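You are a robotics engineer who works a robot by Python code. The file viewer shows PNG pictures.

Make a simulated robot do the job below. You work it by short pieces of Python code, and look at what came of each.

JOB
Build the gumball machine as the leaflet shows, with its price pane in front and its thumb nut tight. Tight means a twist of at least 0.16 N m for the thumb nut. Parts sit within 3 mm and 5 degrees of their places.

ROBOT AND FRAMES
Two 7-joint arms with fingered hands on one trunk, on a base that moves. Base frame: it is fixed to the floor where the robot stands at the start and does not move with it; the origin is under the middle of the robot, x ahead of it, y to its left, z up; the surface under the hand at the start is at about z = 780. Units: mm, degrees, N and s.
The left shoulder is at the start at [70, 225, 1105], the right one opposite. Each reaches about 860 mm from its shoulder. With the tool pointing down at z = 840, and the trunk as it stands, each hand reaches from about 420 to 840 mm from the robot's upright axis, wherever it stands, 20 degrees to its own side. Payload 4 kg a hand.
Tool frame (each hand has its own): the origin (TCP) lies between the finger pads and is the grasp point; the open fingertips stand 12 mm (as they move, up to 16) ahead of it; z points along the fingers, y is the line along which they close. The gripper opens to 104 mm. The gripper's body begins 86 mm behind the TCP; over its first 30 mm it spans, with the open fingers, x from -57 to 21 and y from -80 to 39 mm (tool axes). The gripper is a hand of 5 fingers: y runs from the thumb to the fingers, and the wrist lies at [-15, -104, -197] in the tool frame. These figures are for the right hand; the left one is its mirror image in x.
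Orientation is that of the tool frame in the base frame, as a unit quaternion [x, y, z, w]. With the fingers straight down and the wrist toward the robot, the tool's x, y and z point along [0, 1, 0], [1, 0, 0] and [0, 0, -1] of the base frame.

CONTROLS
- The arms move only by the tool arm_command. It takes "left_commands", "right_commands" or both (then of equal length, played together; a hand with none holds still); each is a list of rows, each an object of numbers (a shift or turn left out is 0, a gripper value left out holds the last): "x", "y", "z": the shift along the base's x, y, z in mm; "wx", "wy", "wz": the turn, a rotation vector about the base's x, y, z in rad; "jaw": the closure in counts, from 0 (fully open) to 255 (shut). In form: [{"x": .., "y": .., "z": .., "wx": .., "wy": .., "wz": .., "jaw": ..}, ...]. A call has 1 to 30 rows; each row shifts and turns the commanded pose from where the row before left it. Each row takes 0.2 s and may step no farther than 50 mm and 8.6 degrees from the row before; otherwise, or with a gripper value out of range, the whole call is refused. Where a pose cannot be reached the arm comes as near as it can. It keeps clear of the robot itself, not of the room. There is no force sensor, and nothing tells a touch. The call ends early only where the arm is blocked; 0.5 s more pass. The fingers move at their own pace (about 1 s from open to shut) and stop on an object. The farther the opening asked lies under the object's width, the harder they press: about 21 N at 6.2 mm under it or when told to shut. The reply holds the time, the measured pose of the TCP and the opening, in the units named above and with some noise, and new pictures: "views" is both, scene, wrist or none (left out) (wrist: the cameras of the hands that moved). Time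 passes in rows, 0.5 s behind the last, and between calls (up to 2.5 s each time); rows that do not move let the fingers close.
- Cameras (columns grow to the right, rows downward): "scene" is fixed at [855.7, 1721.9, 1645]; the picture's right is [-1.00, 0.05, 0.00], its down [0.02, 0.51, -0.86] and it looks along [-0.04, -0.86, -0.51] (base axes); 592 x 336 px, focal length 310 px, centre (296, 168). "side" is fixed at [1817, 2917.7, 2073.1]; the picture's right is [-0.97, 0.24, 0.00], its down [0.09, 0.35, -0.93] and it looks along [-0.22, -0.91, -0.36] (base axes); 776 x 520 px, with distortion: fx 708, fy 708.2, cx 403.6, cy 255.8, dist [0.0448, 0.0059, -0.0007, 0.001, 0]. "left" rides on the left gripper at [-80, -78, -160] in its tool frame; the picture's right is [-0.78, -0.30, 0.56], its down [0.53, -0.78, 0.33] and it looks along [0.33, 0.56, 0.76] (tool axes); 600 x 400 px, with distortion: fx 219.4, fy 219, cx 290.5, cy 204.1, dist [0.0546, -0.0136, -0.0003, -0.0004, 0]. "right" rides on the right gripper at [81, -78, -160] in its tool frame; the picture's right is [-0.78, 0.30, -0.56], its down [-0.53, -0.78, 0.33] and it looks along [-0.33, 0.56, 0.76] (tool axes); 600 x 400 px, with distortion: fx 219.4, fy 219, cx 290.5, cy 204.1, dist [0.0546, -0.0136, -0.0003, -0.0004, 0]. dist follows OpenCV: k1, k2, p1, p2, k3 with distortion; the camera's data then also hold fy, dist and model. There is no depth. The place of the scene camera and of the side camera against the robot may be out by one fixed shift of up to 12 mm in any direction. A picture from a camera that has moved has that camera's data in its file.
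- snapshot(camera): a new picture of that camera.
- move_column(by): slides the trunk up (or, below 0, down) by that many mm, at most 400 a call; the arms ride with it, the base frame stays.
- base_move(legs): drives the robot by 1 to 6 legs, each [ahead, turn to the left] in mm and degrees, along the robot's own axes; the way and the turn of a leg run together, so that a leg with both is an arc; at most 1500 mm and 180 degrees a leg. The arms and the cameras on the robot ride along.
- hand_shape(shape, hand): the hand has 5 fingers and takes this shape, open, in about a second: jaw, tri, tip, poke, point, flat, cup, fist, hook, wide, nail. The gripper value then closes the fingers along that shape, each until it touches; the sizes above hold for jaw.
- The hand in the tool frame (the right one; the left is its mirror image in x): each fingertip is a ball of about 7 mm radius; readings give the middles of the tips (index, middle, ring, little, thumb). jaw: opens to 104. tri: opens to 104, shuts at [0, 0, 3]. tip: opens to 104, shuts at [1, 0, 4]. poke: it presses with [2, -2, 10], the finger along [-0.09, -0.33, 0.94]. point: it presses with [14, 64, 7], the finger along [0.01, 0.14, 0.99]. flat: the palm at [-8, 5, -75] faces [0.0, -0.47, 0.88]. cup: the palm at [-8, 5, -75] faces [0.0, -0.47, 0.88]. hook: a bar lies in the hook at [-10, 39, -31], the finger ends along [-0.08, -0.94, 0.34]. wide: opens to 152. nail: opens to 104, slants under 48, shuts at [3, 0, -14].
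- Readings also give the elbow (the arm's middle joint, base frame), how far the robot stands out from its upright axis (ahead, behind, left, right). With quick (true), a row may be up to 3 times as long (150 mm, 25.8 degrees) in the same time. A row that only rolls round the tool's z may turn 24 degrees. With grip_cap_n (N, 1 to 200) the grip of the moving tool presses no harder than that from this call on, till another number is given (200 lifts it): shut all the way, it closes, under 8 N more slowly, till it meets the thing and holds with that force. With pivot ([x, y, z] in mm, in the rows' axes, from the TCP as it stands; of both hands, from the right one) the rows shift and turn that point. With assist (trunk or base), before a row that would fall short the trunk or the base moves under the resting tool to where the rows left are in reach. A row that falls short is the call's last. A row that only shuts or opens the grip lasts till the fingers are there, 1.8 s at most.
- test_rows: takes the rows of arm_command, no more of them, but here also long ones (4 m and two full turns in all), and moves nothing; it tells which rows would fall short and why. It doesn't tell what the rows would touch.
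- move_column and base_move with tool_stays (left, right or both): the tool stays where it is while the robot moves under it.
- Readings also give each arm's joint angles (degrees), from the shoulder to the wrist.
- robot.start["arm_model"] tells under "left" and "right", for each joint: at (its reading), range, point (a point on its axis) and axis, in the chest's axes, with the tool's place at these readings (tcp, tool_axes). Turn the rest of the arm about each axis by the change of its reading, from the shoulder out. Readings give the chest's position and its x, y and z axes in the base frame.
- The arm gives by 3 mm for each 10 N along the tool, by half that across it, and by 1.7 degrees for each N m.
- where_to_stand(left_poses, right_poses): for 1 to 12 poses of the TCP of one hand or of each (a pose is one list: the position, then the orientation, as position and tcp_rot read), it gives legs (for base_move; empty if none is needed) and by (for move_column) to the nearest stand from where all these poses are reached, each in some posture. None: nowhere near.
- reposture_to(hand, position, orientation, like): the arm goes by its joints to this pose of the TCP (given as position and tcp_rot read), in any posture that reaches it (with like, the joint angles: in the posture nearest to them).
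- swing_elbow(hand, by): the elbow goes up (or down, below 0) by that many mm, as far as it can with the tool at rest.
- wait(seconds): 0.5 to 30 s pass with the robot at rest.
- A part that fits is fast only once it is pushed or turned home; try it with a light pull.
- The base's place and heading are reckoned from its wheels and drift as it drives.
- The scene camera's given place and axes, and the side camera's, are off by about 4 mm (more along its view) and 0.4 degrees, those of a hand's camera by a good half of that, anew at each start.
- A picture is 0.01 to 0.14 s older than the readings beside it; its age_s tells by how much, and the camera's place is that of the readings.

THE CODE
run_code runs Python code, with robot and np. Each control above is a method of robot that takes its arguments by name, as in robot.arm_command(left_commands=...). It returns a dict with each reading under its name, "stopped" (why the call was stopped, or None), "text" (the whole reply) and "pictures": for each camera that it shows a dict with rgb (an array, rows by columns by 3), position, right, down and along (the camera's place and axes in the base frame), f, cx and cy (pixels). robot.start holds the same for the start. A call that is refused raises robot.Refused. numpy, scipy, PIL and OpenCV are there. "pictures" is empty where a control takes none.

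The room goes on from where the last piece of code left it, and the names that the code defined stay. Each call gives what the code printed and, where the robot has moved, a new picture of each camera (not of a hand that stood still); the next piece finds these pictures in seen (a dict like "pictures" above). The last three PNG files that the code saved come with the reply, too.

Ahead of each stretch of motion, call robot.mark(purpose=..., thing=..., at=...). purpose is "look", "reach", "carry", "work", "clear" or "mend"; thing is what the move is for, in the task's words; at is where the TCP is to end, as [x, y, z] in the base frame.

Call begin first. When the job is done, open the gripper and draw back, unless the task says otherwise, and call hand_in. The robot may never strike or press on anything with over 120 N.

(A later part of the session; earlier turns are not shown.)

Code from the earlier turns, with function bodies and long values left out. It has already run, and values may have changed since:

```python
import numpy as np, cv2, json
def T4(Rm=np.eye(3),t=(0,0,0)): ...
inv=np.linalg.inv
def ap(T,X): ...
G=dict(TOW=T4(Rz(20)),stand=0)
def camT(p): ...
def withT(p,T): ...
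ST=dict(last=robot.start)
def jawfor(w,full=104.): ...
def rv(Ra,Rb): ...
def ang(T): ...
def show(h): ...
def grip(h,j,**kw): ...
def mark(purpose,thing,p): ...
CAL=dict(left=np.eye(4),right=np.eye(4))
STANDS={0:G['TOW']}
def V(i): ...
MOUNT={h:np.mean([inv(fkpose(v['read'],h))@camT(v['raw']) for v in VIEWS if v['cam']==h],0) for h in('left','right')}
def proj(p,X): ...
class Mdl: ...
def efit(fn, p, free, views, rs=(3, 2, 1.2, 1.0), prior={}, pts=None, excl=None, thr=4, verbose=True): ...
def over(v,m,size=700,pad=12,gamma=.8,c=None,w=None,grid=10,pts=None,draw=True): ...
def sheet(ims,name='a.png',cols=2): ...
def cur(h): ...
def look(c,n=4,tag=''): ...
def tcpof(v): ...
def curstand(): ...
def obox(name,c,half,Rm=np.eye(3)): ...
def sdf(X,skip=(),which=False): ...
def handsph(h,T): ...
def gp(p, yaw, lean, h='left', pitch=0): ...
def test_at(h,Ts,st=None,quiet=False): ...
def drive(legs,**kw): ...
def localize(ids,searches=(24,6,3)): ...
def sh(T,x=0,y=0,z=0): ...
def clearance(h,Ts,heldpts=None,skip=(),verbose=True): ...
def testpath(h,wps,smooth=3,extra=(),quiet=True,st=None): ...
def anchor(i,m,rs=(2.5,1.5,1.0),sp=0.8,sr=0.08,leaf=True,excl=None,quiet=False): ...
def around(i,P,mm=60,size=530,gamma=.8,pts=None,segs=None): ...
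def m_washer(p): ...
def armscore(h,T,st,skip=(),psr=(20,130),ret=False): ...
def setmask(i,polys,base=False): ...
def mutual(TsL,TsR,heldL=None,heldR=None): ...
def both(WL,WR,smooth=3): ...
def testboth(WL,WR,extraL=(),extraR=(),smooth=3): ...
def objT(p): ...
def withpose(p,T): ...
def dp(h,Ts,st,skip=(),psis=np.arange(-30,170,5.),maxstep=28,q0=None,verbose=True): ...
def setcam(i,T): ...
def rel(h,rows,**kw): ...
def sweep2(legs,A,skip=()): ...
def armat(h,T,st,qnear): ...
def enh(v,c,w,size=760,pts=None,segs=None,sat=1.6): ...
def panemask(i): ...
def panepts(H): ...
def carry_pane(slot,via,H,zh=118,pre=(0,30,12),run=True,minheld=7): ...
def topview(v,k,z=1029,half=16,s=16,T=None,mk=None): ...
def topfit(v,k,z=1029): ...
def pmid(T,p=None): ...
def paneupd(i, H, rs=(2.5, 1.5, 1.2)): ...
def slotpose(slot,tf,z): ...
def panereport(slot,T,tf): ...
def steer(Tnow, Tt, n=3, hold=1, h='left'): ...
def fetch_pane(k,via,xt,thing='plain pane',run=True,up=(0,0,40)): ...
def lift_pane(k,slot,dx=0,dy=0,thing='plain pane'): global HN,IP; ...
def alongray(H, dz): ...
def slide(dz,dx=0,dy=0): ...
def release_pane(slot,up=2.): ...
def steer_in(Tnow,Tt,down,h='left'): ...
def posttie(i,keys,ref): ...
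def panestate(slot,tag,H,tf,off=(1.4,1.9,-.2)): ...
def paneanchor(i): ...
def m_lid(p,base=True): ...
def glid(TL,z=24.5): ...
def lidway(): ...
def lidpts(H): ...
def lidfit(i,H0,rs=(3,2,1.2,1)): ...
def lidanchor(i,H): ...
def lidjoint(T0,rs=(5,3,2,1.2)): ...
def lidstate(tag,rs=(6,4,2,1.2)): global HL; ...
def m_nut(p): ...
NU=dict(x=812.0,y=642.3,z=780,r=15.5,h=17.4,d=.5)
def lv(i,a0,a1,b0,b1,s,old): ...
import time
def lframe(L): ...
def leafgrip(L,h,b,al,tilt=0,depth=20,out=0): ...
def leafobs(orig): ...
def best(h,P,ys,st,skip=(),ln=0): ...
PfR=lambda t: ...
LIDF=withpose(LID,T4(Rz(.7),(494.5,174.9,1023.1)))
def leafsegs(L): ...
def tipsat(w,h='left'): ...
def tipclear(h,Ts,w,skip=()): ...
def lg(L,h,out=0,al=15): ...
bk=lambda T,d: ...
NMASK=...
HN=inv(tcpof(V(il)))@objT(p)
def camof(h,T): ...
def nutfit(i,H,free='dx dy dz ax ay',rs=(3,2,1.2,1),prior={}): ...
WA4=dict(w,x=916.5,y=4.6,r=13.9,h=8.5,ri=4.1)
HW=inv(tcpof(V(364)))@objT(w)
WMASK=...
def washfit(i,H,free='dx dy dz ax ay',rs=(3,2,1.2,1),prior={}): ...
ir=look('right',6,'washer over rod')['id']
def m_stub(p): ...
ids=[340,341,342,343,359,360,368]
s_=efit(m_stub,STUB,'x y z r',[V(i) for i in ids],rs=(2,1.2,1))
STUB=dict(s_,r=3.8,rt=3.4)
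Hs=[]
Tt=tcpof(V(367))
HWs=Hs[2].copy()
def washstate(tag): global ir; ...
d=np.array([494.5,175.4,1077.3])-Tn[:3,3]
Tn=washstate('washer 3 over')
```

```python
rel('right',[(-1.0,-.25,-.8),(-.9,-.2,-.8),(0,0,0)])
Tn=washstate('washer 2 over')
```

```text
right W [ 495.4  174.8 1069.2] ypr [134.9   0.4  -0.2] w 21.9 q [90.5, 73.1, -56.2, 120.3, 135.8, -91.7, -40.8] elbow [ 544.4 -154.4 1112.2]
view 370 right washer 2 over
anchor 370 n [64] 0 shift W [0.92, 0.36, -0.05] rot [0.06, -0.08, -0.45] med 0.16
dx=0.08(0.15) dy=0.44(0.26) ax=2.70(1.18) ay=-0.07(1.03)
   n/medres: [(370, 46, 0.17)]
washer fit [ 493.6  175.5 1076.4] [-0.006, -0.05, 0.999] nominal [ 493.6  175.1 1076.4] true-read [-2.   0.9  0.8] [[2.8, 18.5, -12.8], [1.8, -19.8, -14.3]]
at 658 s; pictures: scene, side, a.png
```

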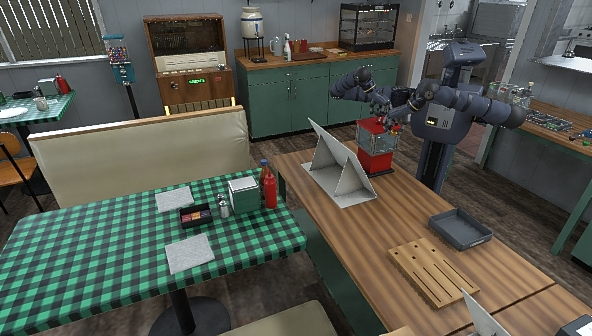

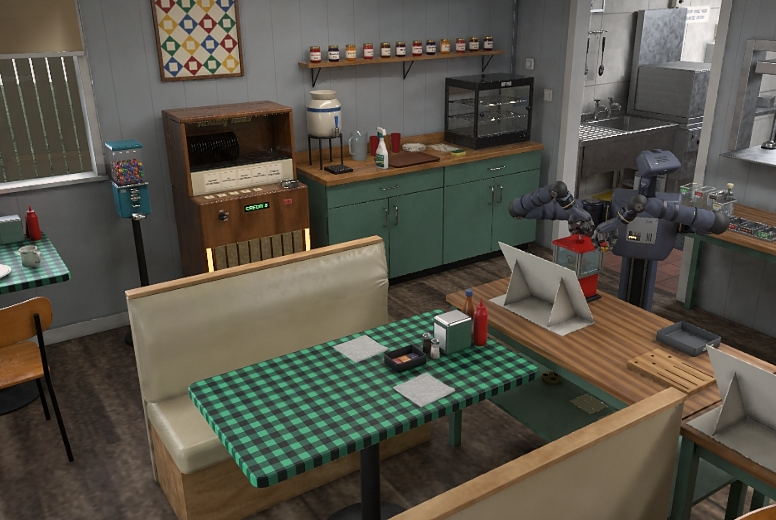

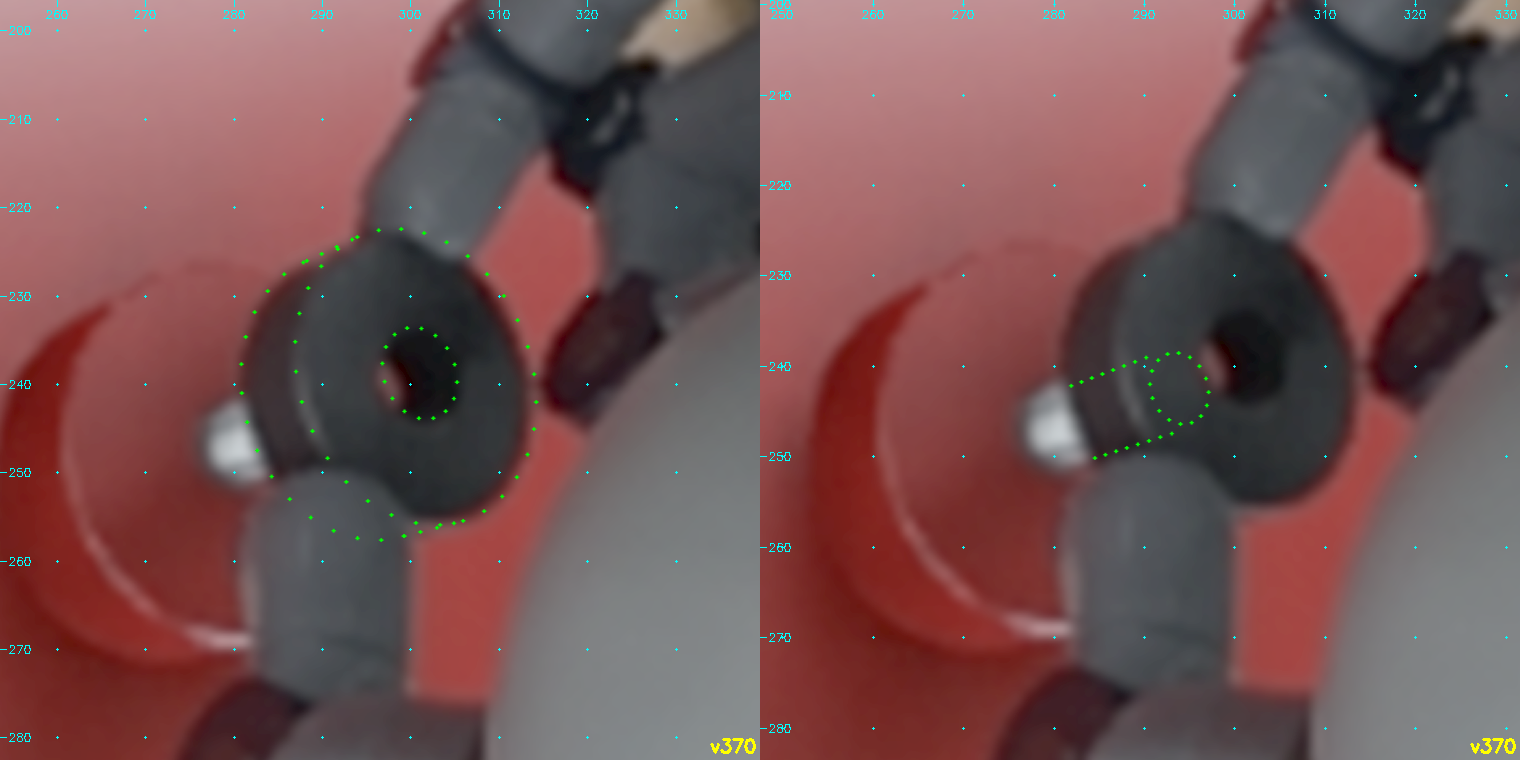

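```python
rel('right',[(.55,.1,-.5),(0,0,-1.3),(0,0,-1.4),(0,0,-1.5),(0,0,0)])
Tn=washstate('washer 2.5 in')
```

```text
right W [ 496.4  175.7 1065.7] ypr [135.    0.3  -0.3] w 21.9 q [89.9, 73.3, -56.4, 120.5, 135.4, -91.3, -41.4] elbow [ 544.4 -157.4 1110.1]
view 371 right washer 2.5 in
anchor 371 n [62] 0 shift W [0.86, -0.03, -0.94] rot [0.02, -0.07, -0.44] med 0.18
dx=-0.08(0.15) dy=0.69(0.27) ax=3.00(1.22) ay=0.05(1.02)
   n/medres: [(371, 49, 0.16)]
washer fit [ 494.5  176.3 1072. ] [-0.005, -0.056, 0.998] nominal [ 494.6  175.6 1072. ] true-read [-1.9  0.5 -0.1] [[2.8, 18.5, -12.8], [1.8, -19.8, -14.3]]
at 659 s; pictures: scene, right, side, a.png
```

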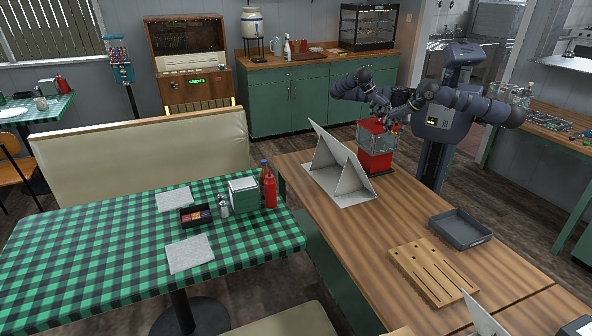

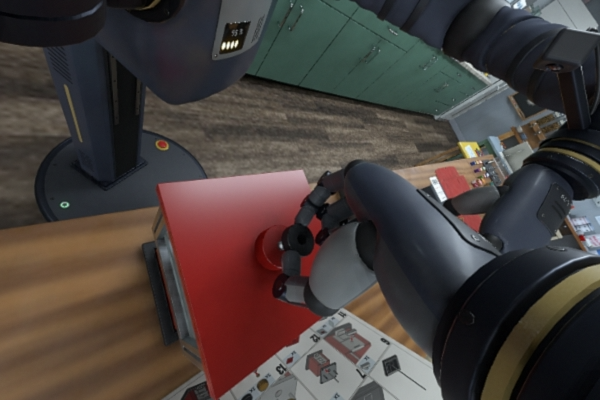

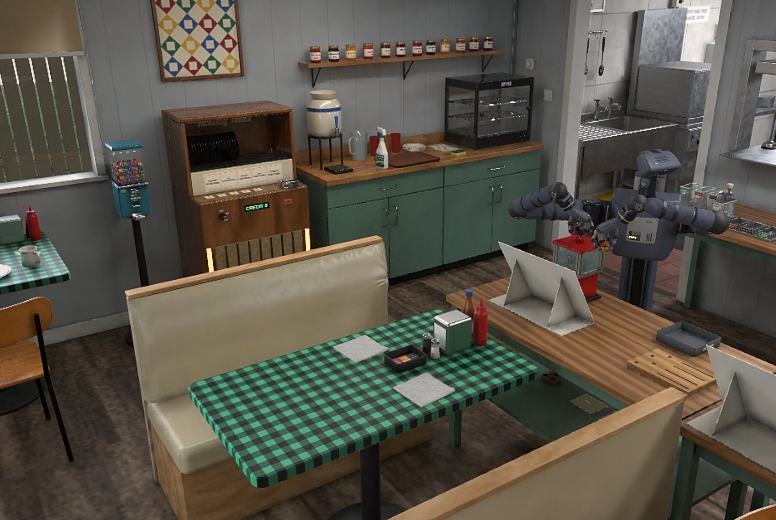

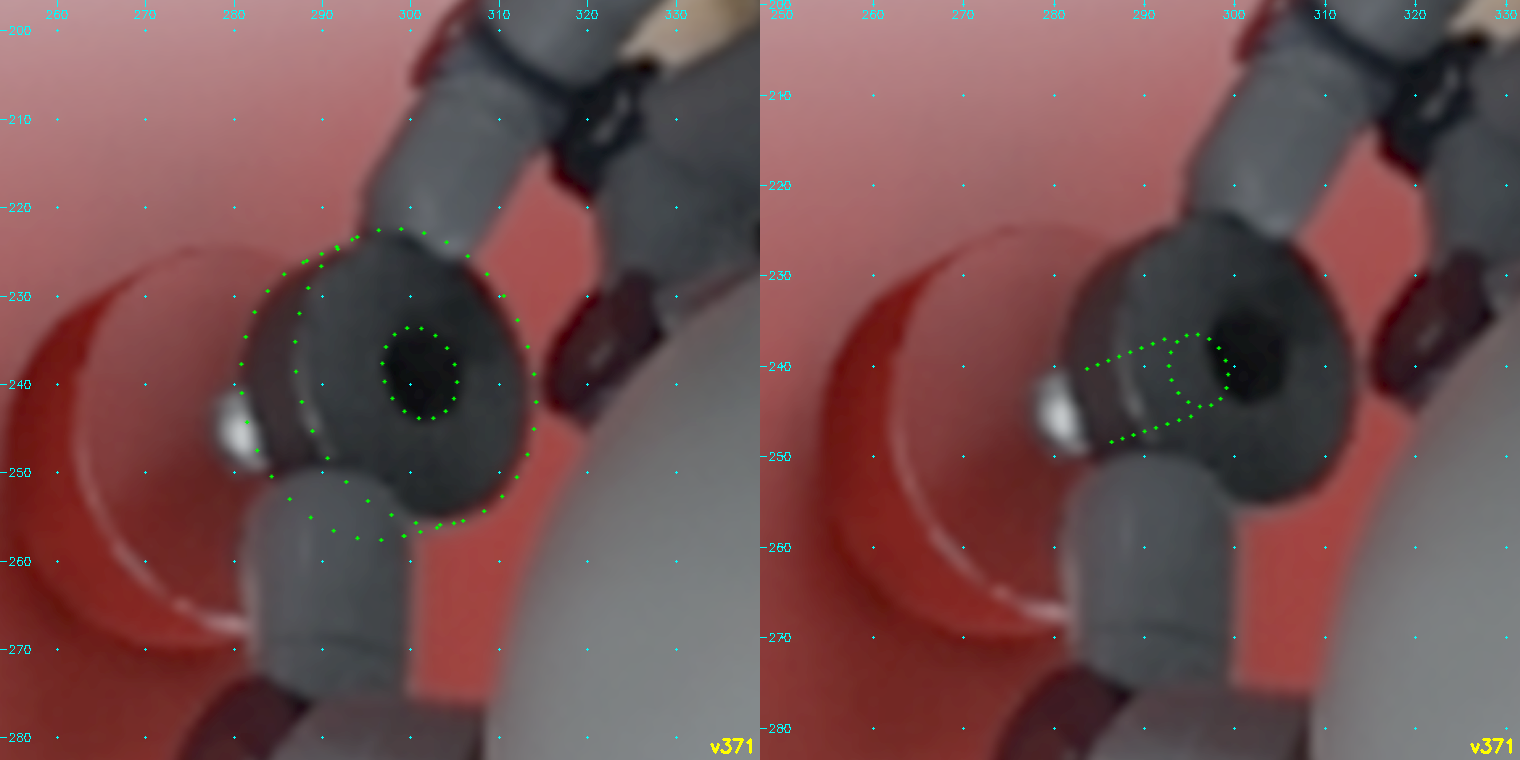

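```python
mark('carry','washer',sh(cur('right'),z=-18.5))
rel('right',[(0,-.2,-1.5),(0,0,-2),(0,0,-2),(0,0,-1.5)])
Tn=washstate('washer 9 in')
```

```text
right W [ 495.6  175.7 1057.4] ypr [134.9   0.4  -0.2] w 22.0 q [88.8, 73.9, -56.7, 121.4, 134.8, -90.4, -42.1] elbow [ 543.4 -158.9 1108.3]
view 372 right washer 9 in
anchor 372 n [62] 0 shift W [1.83, -0.06, -0.5] rot [0.14, -0.12, -0.37] med 0.18
dx=-0.17(0.20) dy=0.38(0.24) ax=0.73(1.06) ay=-0.56(1.31)
   n/medres: [(372, 48, 0.25)]
washer fit [ 494.1  175.9 1064.1] [-0.012, -0.015, 1.0] nominal [ 494.3  175.5 1064.1] true-read [-1.4  0.4  0.3] [[2.8, 18.5, -12.8], [1.8, -19.8, -14.3]]
at 660 s; pictures: scene, right, side, a.png
```

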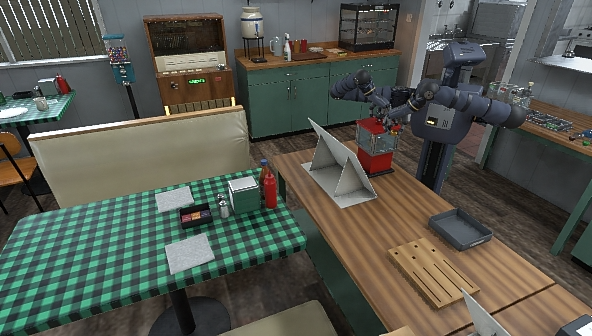

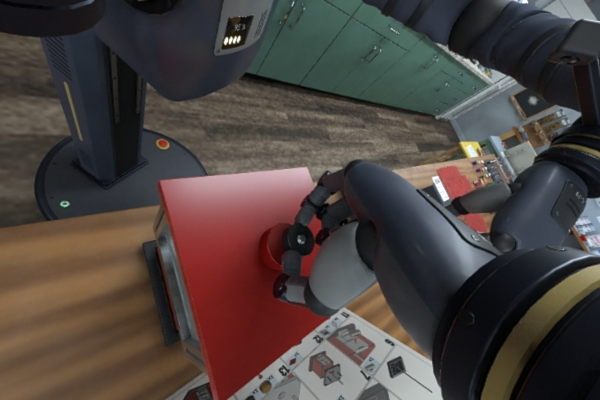

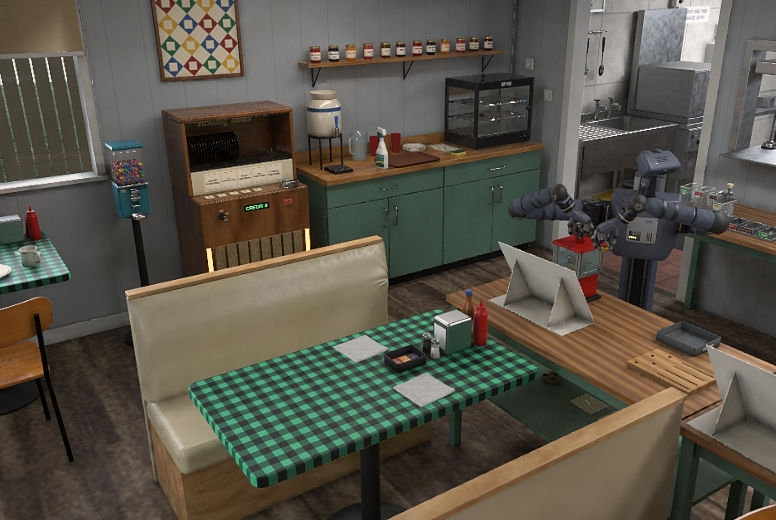

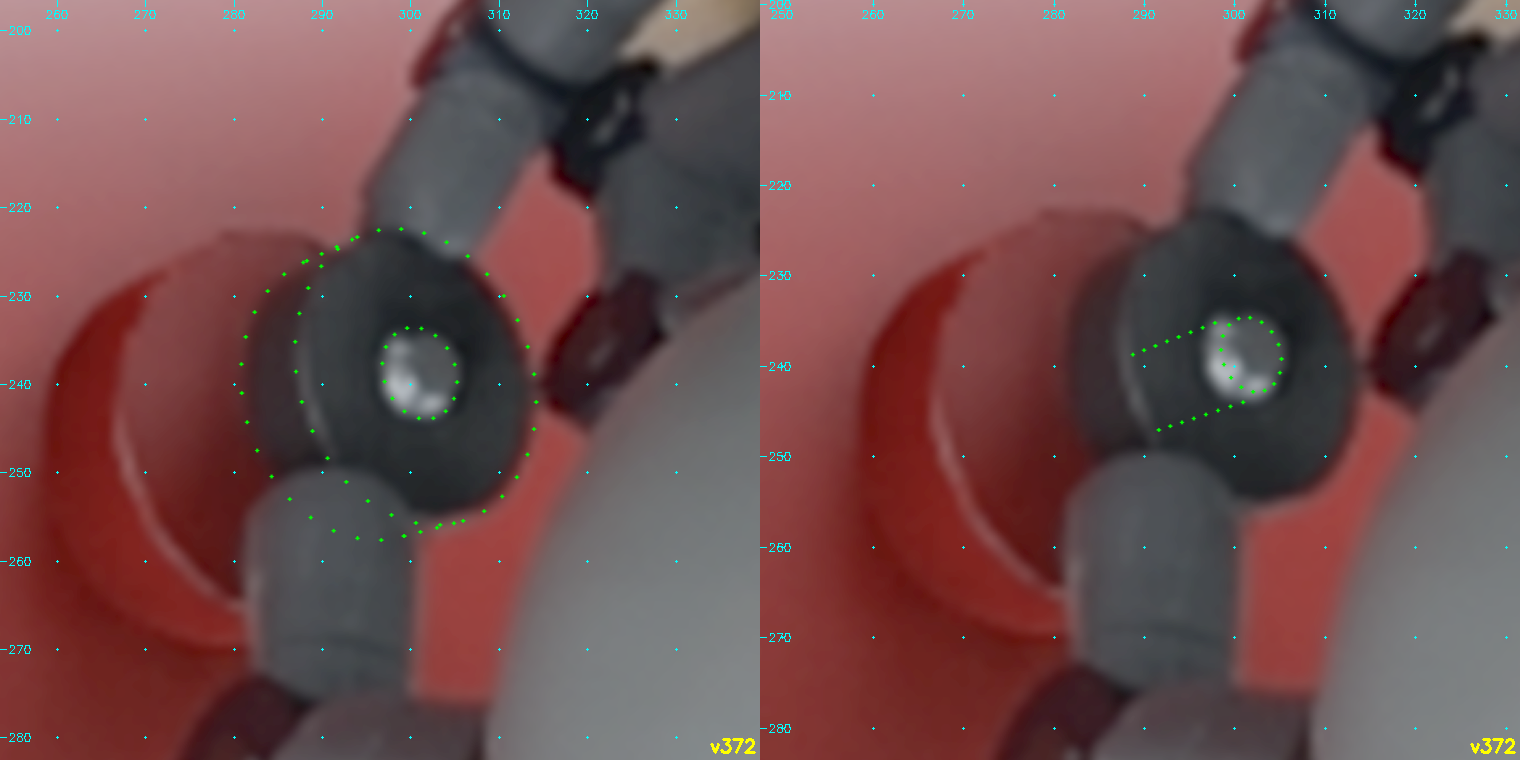

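```python
mark('carry','washer',sh(cur('right'),z=-10.5))
rel('right',[(0,0,-2.5),(0,0,-3),(0,0,-3),(0,0,-2)])
Tn=washstate('washer down')
```

```text
right W [ 496.9  175.2 1047.2] ypr [134.9   0.4  -0.2] w 22.0 q [87.4, 74.9, -57.1, 122.3, 134.1, -89.3, -43.3] elbow [ 540.8 -166.3 1105.8]
view 373 right washer down
anchor 373 n [62] 0 shift W [0.6, -0.28, -0.29] rot [0.16, -0.06, -0.37] med 0.14
dx=-0.43(0.21) dy=1.09(0.33) ax=2.49(1.49) ay=0.08(1.26)
   n/medres: [(373, 49, 0.3)]
washer fit [ 493.9  176.  1054.2] [-0.001, -0.048, 0.999] nominal [ 494.3  174.9 1054.2] true-read [-2.6  0.4  0.6] [[2.8, 18.5, -12.8], [1.8, -19.8, -14.3]]
at 661 s; pictures: scene, right, side, a.png
```

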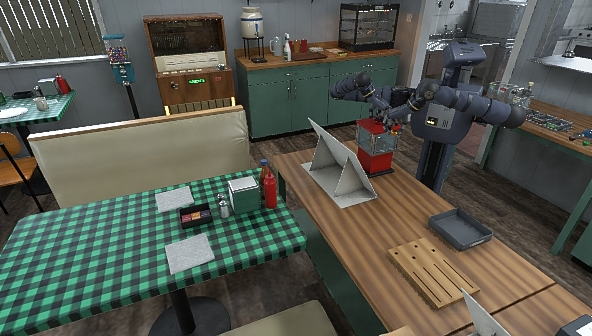

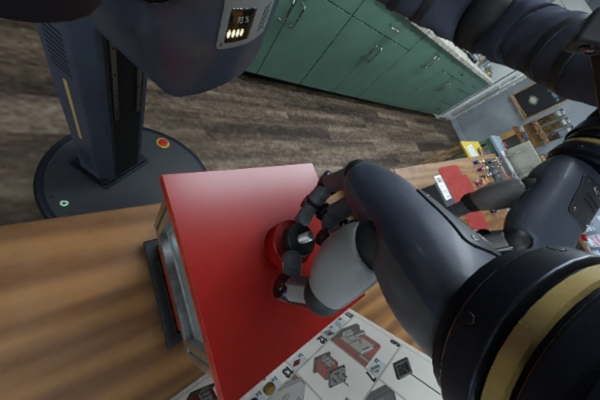

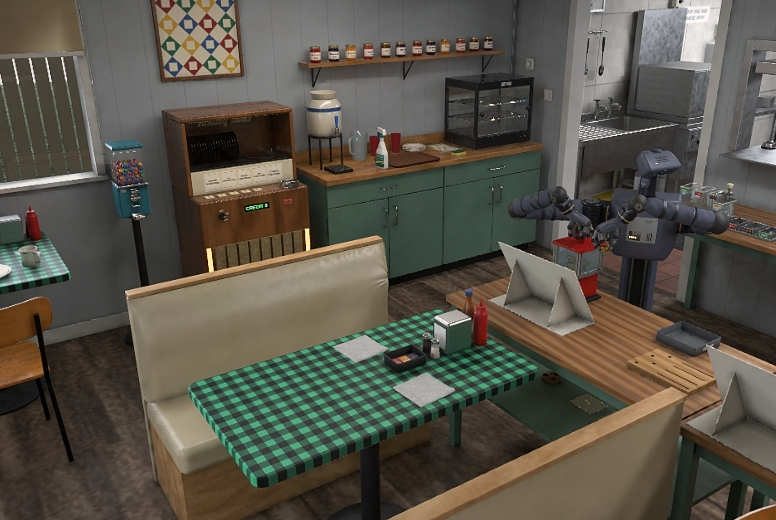

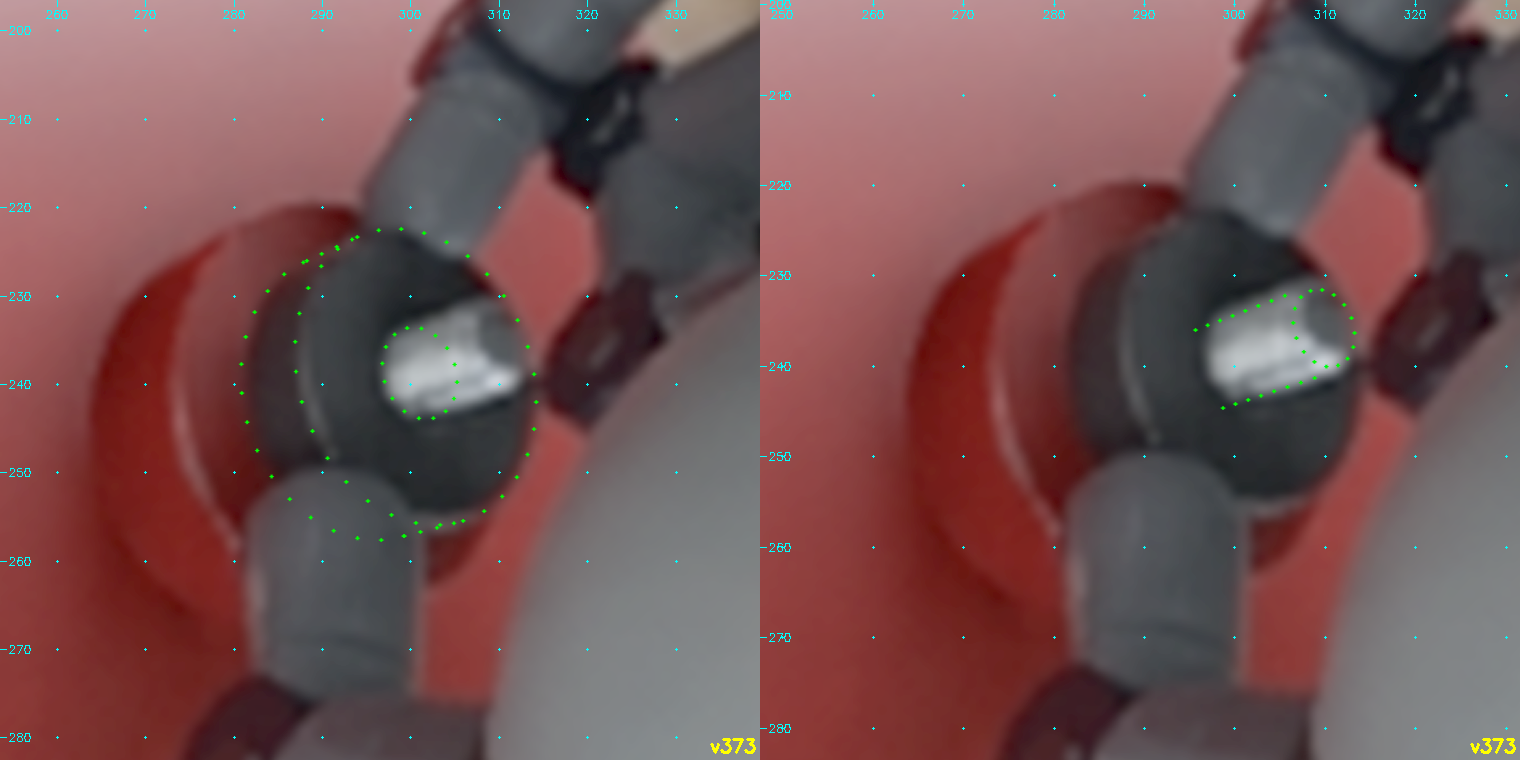

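```python
SF=(92,184,4,1097)
# swept volume of the left hand while screwing
SW=[];SWr=[]
for y in range(-165,61,15):
    T=gp((494.5,175.4,1080),y,0);P,R=handsph('left',T);SW.append(P);SWr.append(R)
SW=np.vstack(SW);SWr=np.concatenate(SWr)
Mc=MOUNT['right']@CAL['right'];NP=np.array([494.5,175.4,1066.])
mk=np.zeros((400,600),np.uint8);cv2.fillPoly(mk,[np.array(WMASK,np.int32)],1);mk=cv2.dilate(mk,np.ones((51,51),np.uint8))
rng=np.random.default_rng(0);res=[];t0=time.time();n=0
Rcur=cur('right')[:3,:3]
while time.time()-t0<50:
    az=rng.uniform(-125,-50);d=rng.uniform(170,300);C=NP+[d*np.cos(np.radians(az)),d*np.sin(np.radians(az)),rng.uniform(5,35)]
    Rm=gp((0,0,0),rng.uniform(-20,150),rng.uniform(-10,75),'right',rng.uniform(-60,60))[:3,:3]
    T=T4(Rm,C-Rm@Mc[:3,3]);v=withT(V(373),T@Mc)
    if (NP-C)@v['along']<.5*d: continue
    q=proj(v,np.array([NP,NP+[0,0,10]]))
    if not(60<q[0,0]<540 and 50<q[0,1]<350) or mk[int(q[0,1]),int(q[0,0])]: continue
    P,R=handsph('right',T);tp=tipsat(40,'right');P=np.r_[P,ap(T,tp[:,:3])];R=np.r_[R,tp[:,3]]
    c1=(sdf(P)-R).min();c2=(np.linalg.norm(P[:,None]-SW[None],axis=2)-R[:,None]-SWr[None]).min()
    if c1<35 or c2<45: continue
    s=armscore('right',T,SF,psr=(0,130));n+=1
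    if s<22: continue
    res.append((np.linalg.norm(q[1]-q[0])/10,s,armscore('right',T,(92,184,34.5,1097),psr=(0,130)),c1,c2,T,C,q[0],np.degrees(np.linalg.norm(rv(Rcur,Rm)))))
print(n,len(res));res.sort(key=lambda r:-r[0]+r[8]/300)
for r in res[:14]: print('px/mm %.2f s %d s34 %d c %d %d'%r[:5],r[5][:3,3].round(),ang(r[5]).round(),r[6].round(),r[7].round(),round(r[8]))
```

```text
4186 2197
px/mm 2.32 s 32 s34 21 c 49 120 [524.  -6. 922.] [123.  -5.   7.] [ 509.  -96. 1094.] [537.  54.] 14
px/mm 2.13 s 32 s34 15 c 40 134 [490.  10. 911.] [119.   2.   4.] [ 471. -100. 1071.] [531.  83.] 16
px/mm 2.15 s 35 s34 16 c 41 111 [505.  12. 930.] [113.  -2.   8.] [ 480.  -80. 1100.] [495.  56.] 23
px/mm 2.10 s 26 s34 27 c 41 146 [519.   1. 920.] [131.   3.  14.] [ 544.  -96. 1088.] [520.  65.] 15
px/mm 2.09 s 30 s34 20 c 62 143 [493. -12. 916.] [123.   2.  10.] [ 496. -113. 1083.] [536.  73.] 16
px/mm 2.05 s 34 s34 18 c 35 116 [519.  13. 921.] [129.  -1.   0.] [ 504.  -98. 1081.] [527. 107.] 6
px/mm 2.07 s 26 s34 27 c 45 152 [507.  -2. 920.] [128.   5.  17.] [ 537.  -97. 1087.] [512.  56.] 19
px/mm 2.09 s 24 s34 24 c 35 149 [448.  14. 921.] [130.  17.  29.] [ 520.  -86. 1072.] [526.  59.] 35
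px/mm 2.41 s 25 s34 15 c 56 147 [447.  14. 933.] [-13. -55.  51.] [ 512.  -72. 1096.] [61. 52.] 131
px/mm 2.31 s 37 s34 28 c 39 152 [553.  26. 921.] [ 36. -17.  52.] [ 577.  -64. 1092.] [67. 52.] 103
px/mm 2.34 s 26 s34 23 c 54 152 [514.   6. 937.] [  7. -59.  50.] [ 614.  -44. 1097.] [61. 60.] 116
px/mm 2.28 s 25 s34 25 c 42 164 [568.  20. 925.] [ 33. -36.  53.] [ 641.  -41. 1095.] [64. 54.] 100
px/mm 1.99 s 37 s34 18 c 40 110 [556.   9. 926.] [131.  -8. -10.] [ 510. -106. 1077.] [527. 101.] 14
px/mm 2.21 s 45 s34 27 c 37 124 [631. 110. 964.] [67. 30. 28.] [ 549.  -17. 1087.] [65. 64.] 84
at 661 s; pictures: none, as the robot has not moved
```

```python
obox('washer',(494.4,175.4,1057),(12,12,4.6))
RO=gp((516,-2,920),125,8,'right',-2);v=withT(V(373),RO@Mc);print(v['position'],proj(v,np.array([NP,NP+[0,0,30],NP-[0,0,30]])).round())
print([armscore('right',RO,(92,184,hd,1097),psr=(0,130)) for hd in(34.5,25,15,4)])
Tc=cur('right')
WR=[(sh(Tc,z=40),14,None),(gp((510,60,1090),130,3,'right'),25,None),(gp((516,5,1040),127,6,'right',-1),25,None),(RO,25,None)]
ok,X=testpath('right',WR,quiet=False);clearance('right',X,None);print(tipclear('right',X,40))
print(dp('right',list(X),curstand(),skip=('rod','boss','lid','washer'),q0=np.array(ST['last']['right_joint angles'])))
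```

```text
[ 510.7  -97.5 1090.3] [[534.  66.]
 [595.  25.]
 [487.  97.]]
[np.float64(21.604141885786632), np.float64(25.74509993702854), np.float64(31.219058370545227), np.float64(32.38106179920459)]
right every row is in reach
hand [18, 19, 25, 35, 41, 42, 46, 57, 73, 76, 67, 61, 57, 50, 44, 41, 44, 47, 47]
held [0, 0, 0, 0, 0, 0, 0, 0, 0, 0, 0, 0, 0, 0, 0, 0, 0, 0, 0]
[-4, -4, -2, 5, 9, 1, 12, 33, 42, 38, 35, 40, 40, 42, 46, 56, 57, 55, 53]
(np.float64(11.784750977704604), [([72, 71, -39, 122, 131, -94, -39], 65, 20), ([73, 71, -39, 122, 132, -94, -39], 65, 20), ([77, 71, -42, 121, 133, -95, -38], 65, 20), ([82, 70, -45, 120, 134, -95, -38], 65, 19), ([86, 71, -47, 119, 136, -96, -38], 65, 19), ([86, 74, -47, 118, 138, -97, -39], 65, 17), ([85, 79, -46, 118, 140, -99, -41], 65, 16), ([83, 83, -44, 118, 142, -101, -43], 65, 14), ([75, 87, -36, 117, 143, -103, -45], 65, 11), ([57, 94, -22, 117, 145, -103, -51], 70, 12), ([53, 103, -26, 117, 147, -99, -61], 80, 15), ([56, 107, -33, 117, 147, -98, -66], 85, 16), ([55, 111, -38, 118, 146, -96, -71], 90, 17), ([53, 114, -42, 119, 145, -93, -76], 95, 18), ([50, 116, -45, 121, 144, -88, -79], 100, 20), ([46, 117, -47, 122, 143, -84, -83], 105, 20), ([41, 118, -49, 122, 142, -79, -87], 110, 21), ([42, 116, -52, 123, 140, -77, -86], 110, 21), ([43, 116, -54, 123, 139, -77, -86], 110, 21)])
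at 661 s; pictures: scene, side
```

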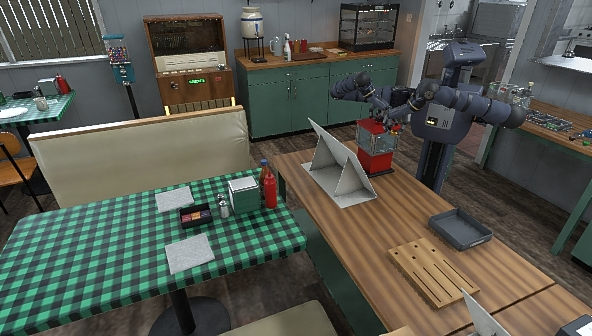

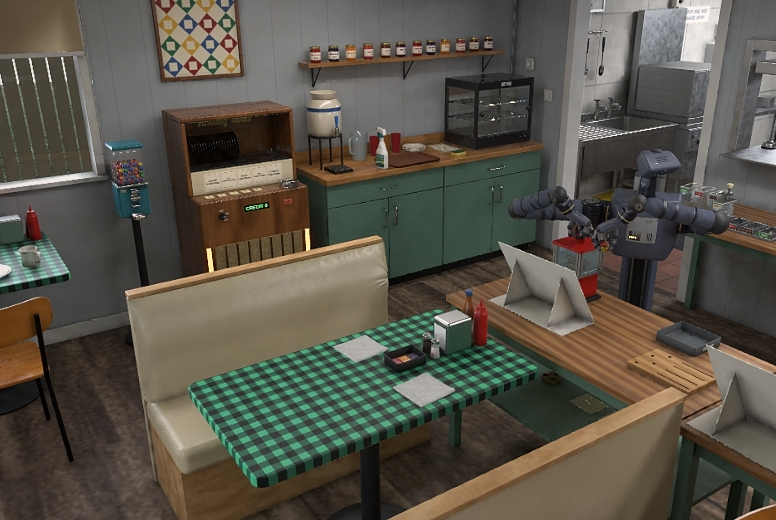

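```python
mark('clear','washer',sh(cur('right'),z=45))
grip('right',jawfor(42))
ir=look('right',4,'washer released')['id'];a1=enh(V(ir),(295,240),110)
assert ST['last']['right_gripper_width']>34
rel('right',[(0,0,8),(0,0,14),(0,0,14),(0,0,9)])
ir=look('right',6,'washer clear')['id'];C=camT(V(ir));C[:3,3]+=(-2.3,.5,.6);setcam(ir,C)
setmask(ir,[WMASK]);anchor(ir,[m_lid(LIDF)],rs=(4,2.5,1.5,1),sp=3,sr=.2,leaf=False,excl=['hole','bossfoot'])
WAF=dict(WA4,x=494.4,y=175.4,z=1052.4);q=efit(m_washer,WAF,'z',[V(ir)],rs=(2,1.2,1),excl=['hole'])
sheet([a1,over(V(ir),m_washer(WAF),size=760,pad=25)])
```

```text
right W [ 497.   174.9 1048.2] ypr [134.9   0.3  -0.2] w 43.4 q [87.5, 74.9, -57.0, 122.2, 134.1, -89.4, -43.3] elbow [ 542.4 -163.8 1105.3]
   tips [[0.9, 28.7, -13.2], [-9.0, -4.1, -47.6], [-25.4, -7.9, -56.3], [-35.4, -7.8, -63.1], [0.6, -29.1, -14.9]]
view 374 right washer released
right W [ 497.7  174.6 1092.4] ypr [134.9   0.4  -0.3] w 43.4 q [92.4, 70.7, -53.9, 117.5, 137.2, -94.8, -38.3] elbow [ 552.6 -142.8 1113.8]
view 375 right washer clear
anchor 375 n [72] 0 shift W [-1.39, 0.56, 0.12] rot [-0.09, -0.02, -0.77] med 0.12
z=1052.92(0.18)
   n/medres: [(375, 51, 0.27)]
at 664 s; pictures: scene, right, side, a.png
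```

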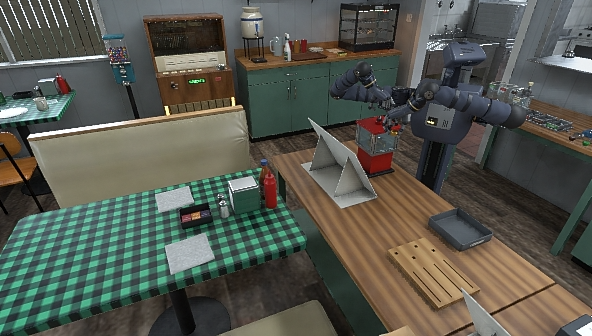

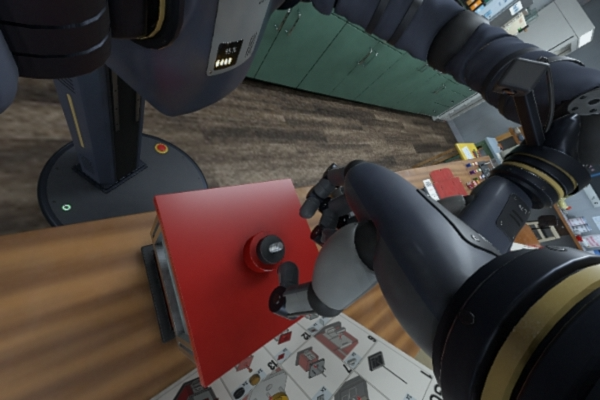

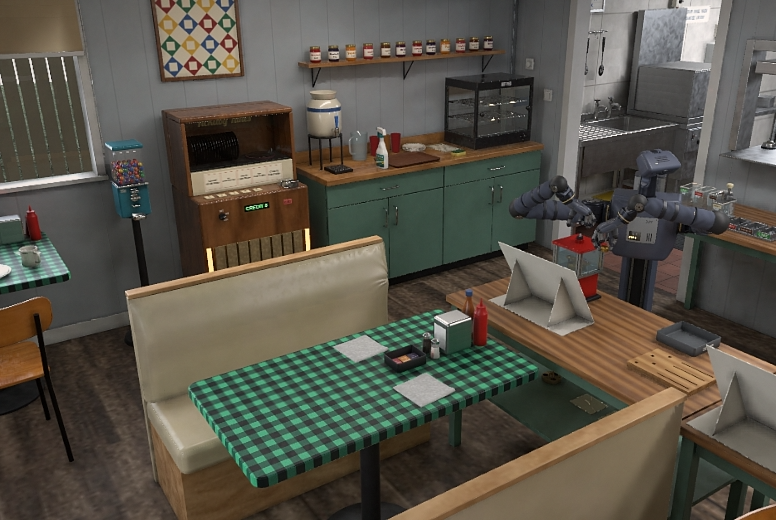

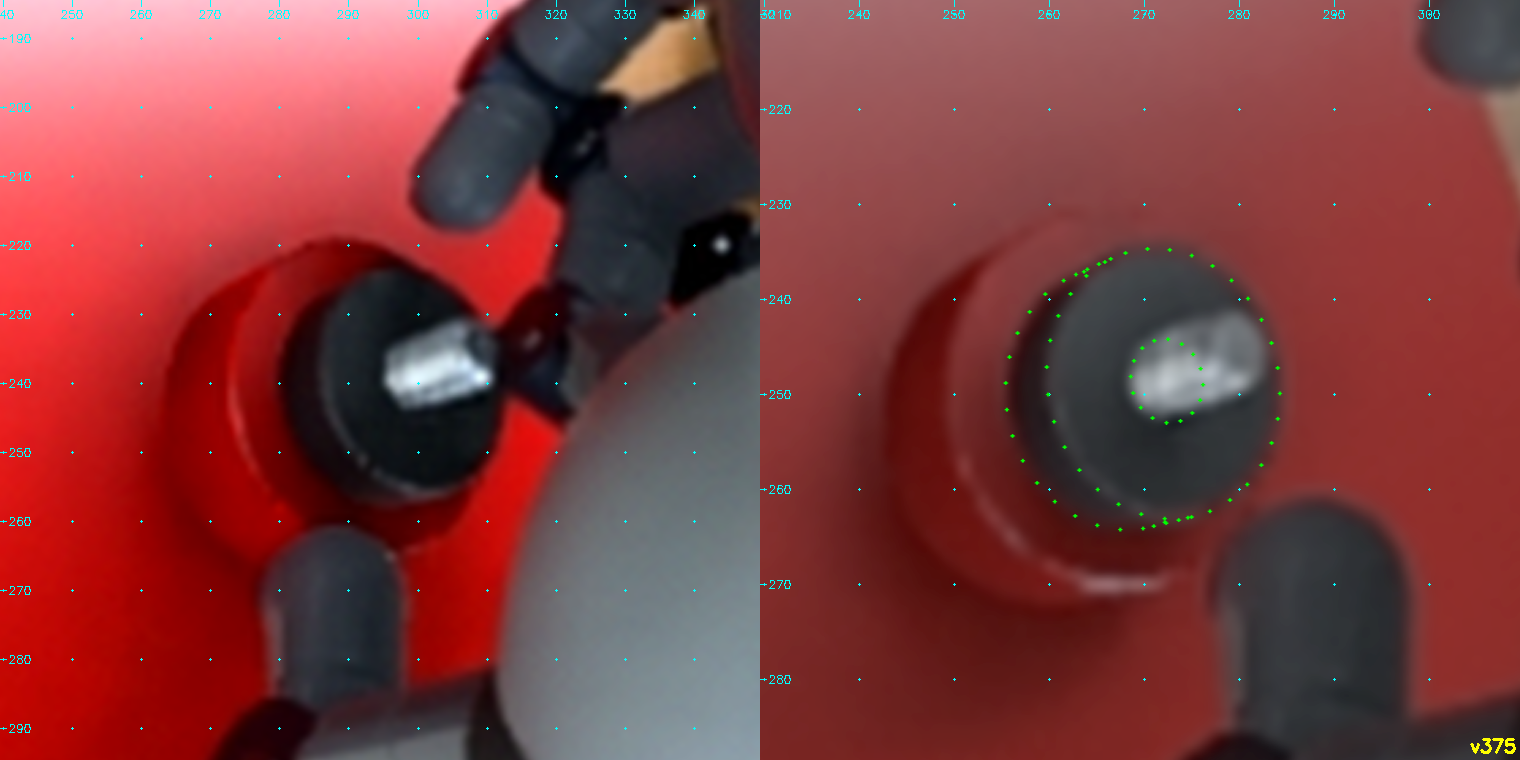

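```python
A={'right':armat('right',cur('right'),curstand(),np.array(ST['last']['right_joint angles']))}
sweep2([[0,-30]],A)
mark('carry','thumb nut',gp((494.5,175.4,1100),35,0))
drive([[0,-30]],tool_stays='left')
il=look('left',4,'turned 4')['id'];ir=look('right',4,'turned 4')['id'];setmask(il,[NMASK]);setmask(ir,[WMASK])
localize([il])
for h in('left','right'): show(h)
print(ST['last']['left_fingertips'])
T0=tcpof(V(il));anchor(il,[m_lid(LIDF)],rs=(5,3,1.5,1),sp=3,sr=.15,leaf=False,excl=['hole','bossfoot']);print('true-read',tcpof(V(il))[:3,3]-cur('left')[:3,3])
H_=nutfit(il,HN,'dx dy ax ay',prior=dict(ax=(0,2),ay=(0,2)))
sheet([over(V(il),m_nut(withpose(NU,tcpof(V(il))@HN)),size=760,pad=20),around(il,(494.5,175.4,1060),35,size=760)],cols=2)
```

```text
[0, -30] {'right': 8} edge 257 xmin 93 -> [ 93. 184.] 4.5
time_s: 669.4
 ['trunk travel left (down, up): [-599.0, 341.0]', 'robot x, y, heading: [30.7, 198.5, 23.7]', 'stands out: [532.0, 270.0, 549.0, 608.0]']
stand [  92.3  183.3    3.2 1105.1]
view 376 left turned 4
view 377 right turned 4
shift [0.01, 3.63, 0.61] +- [0.7, 0.7, 0.09] n [253] med 0.02 fix [[0.14, 0.08, 0.2, -0.0, 0.01, -0.0]] stand [  92.2  182.5    3.9 1105.1]
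left W [ 548.4  346.7 1076.8] ypr [-51.3  -0.   -0.1] w 22.3 q [111.7, 54.2, -85.0, 112.7, 106.7, -68.8, 7.1] elbow [ 319.8  677.  1181.7]
right W [ 435.6  -31.2 1093. ] ypr [104.2   0.2  -0.5] w 43.4 q [90.4, 71.1, -52.6, 118.5, 136.4, -94.4, -38.5] elbow [ 320.5 -336.2 1115.5]
[[-9.2, 16.2, 3.8], [9.0, 18.2, 3.5], [25.2, -4.6, -64.9], [36.7, -5.8, -69.4], [-0.4, -21.0, 3.2]]
anchor 376 n [90] 0 shift W [-2.37, -0.42, -1.33] rot [-0.09, -0.12, -0.59] med 0.18
true-read [-2.4 -0.1 -1.4]
dx=1.12(0.28) dy=0.14(0.21) ax=-0.97(0.74) ay=-0.76(0.71)
   n/medres: [(376, 31, 0.19)]
nut [ 547.9  348.2 1062.2] axis [-0.012, 0.02, 1.0] in tool [ 2.5 -0.1 13.2] tilt [-0.1 -1.2]
at 669 s; pictures: scene, right, left, side, a.png
```

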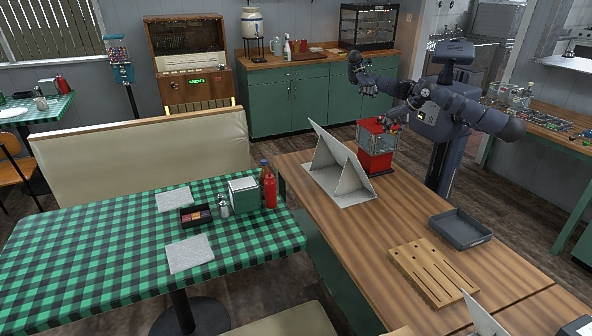

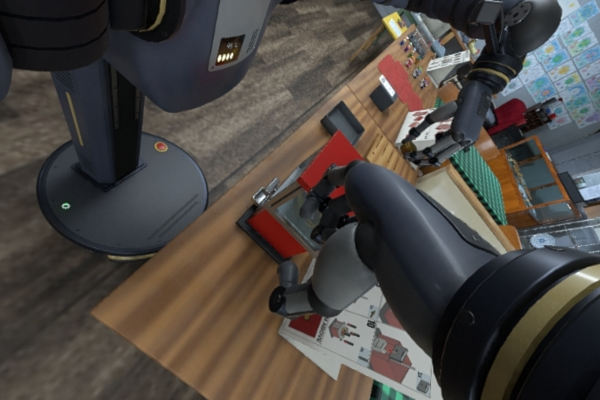

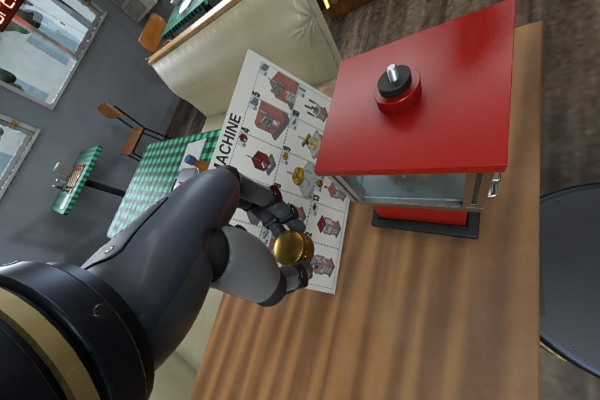

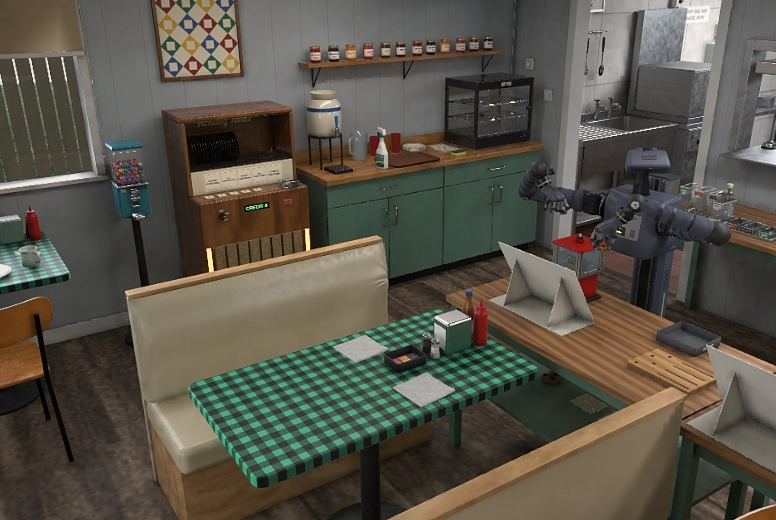

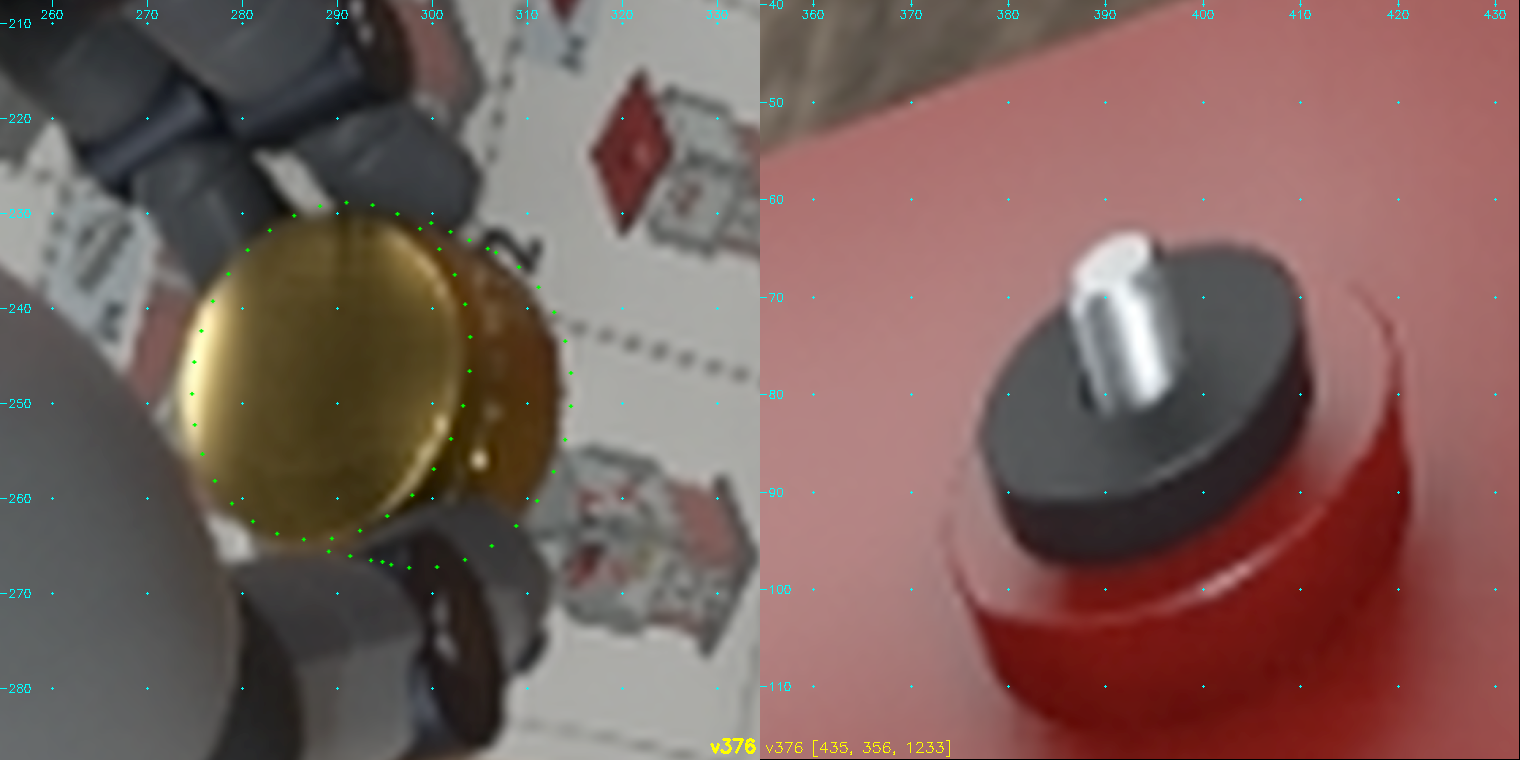

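```python
# shift the stand so that readings agree with the lid
s=G['stand'];STANDS[s]=STANDS[s]@inv(T4(t=(-2.4,0,0)));G['TOW']=STANDS[s]
HN[:3,3]=(2.5,-.2,13.2)
AX=np.array([494.45,175.4])
def nutT(z,yaw,H=None):
    H=HN if H is None else H
    T=gp((0,0,0),yaw,0);T[:3,3]=np.r_[AX,z]-T[:3,:3]@H[:3,3];return T
Y0=35
WL=[(gp((525,280,1105),-15,0),22,None),(nutT(1092,25),22,None),(nutT(1084,Y0),8,None)]
WR=[(RO,18,None)]
A_,B_=both(WL,WR)
for h,X in(('left',A_),('right',B_)): clearance(h,X,None);print(tipclear(h,X,30))
print([int(sdf(ap(T@HN,np.array([[x,y,0] for x in(-12,0,12) for y in(-12,0,12)]))).min()) for T in A_],mutual(A_,B_))
testboth(WL,WR)
for ye in(-145,-160,-175):
    test_at('left',list(A_[1::2])+[A_[-1]]+[nutT(1070,y) for y in np.linspace(Y0,ye,8)]+[nutT(1070,y) for y in np.linspace(ye,Y0,8)][1:])
print(dp('left',[nutT(1070,y) for y in np.linspace(50,-175,16)],curstand(),skip=('rod','boss','lid','washer')))
```

```text
hand [118, 117, 115, 112, 110, 109, 107, 103, 88, 76, 69, 67, 60, 56, 55]
held [0, 0, 0, 0, 0, 0, 0, 0, 0, 0, 0, 0, 0, 0, 0]
[70, 68, 63, 58, 56, 56, 57, 58, 58, 41, 25, 20, 19, 17, 15]
hand [134, 131, 122, 111, 100, 90, 82, 75, 67, 60, 55, 52, 51, 48, 47]
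held [0, 0, 0, 0, 0, 0, 0, 0, 0, 0, 0, 0, 0, 0, 0]
[106, 103, 95, 85, 77, 70, 66, 64, 63, 65, 69, 67, 64, 59, 57]
[84, 81, 73, 64, 58, 56, 55, 56, 52, 38, 22, 16, 13, 10, 8] [285, 281, 271, 258, 247, 238, 230, 216, 200, 186, 170, 158, 153, 153, 154]
every row is in reach
left 
left every row is in reach
left every row is in reach
left every row is in reach
(np.float64(8.539040140300827), [([142, -2, -106, 99, 114, -97, 133], 140, 17), ([140, 3, -102, 105, 106, -93, 124], 135, 21), ([137, 8, -99, 110, 100, -89, 113], 130, 26), ([134, 13, -97, 114, 95, -83, 101], 125, 29), ([132, 19, -95, 117, 92, -77, 87], 120, 26), ([129, 23, -94, 118, 92, -70, 71], 115, 25), ([125, 27, -92, 118, 96, -63, 53], 110, 26), ([121, 29, -90, 115, 102, -59, 32], 105, 28), ([117, 30, -88, 111, 111, -59, 11], 100, 32), ([112, 29, -84, 106, 119, -63, -9], 95, 37), ([111, 27, -85, 100, 129, -68, -29], 95, 34), ([111, 23, -86, 94, 136, -75, -46], 95, 27), ([110, 19, -86, 88, 141, -83, -61], 95, 22), ([112, 14, -90, 81, 147, -91, -77], 100, 16), ([115, 9, -94, 76, 151, -99, -92], 105, 13), ([117, 4, -98, 71, 152, -106, -106], 110, 8)])
at 669 s; pictures: scene, side
```

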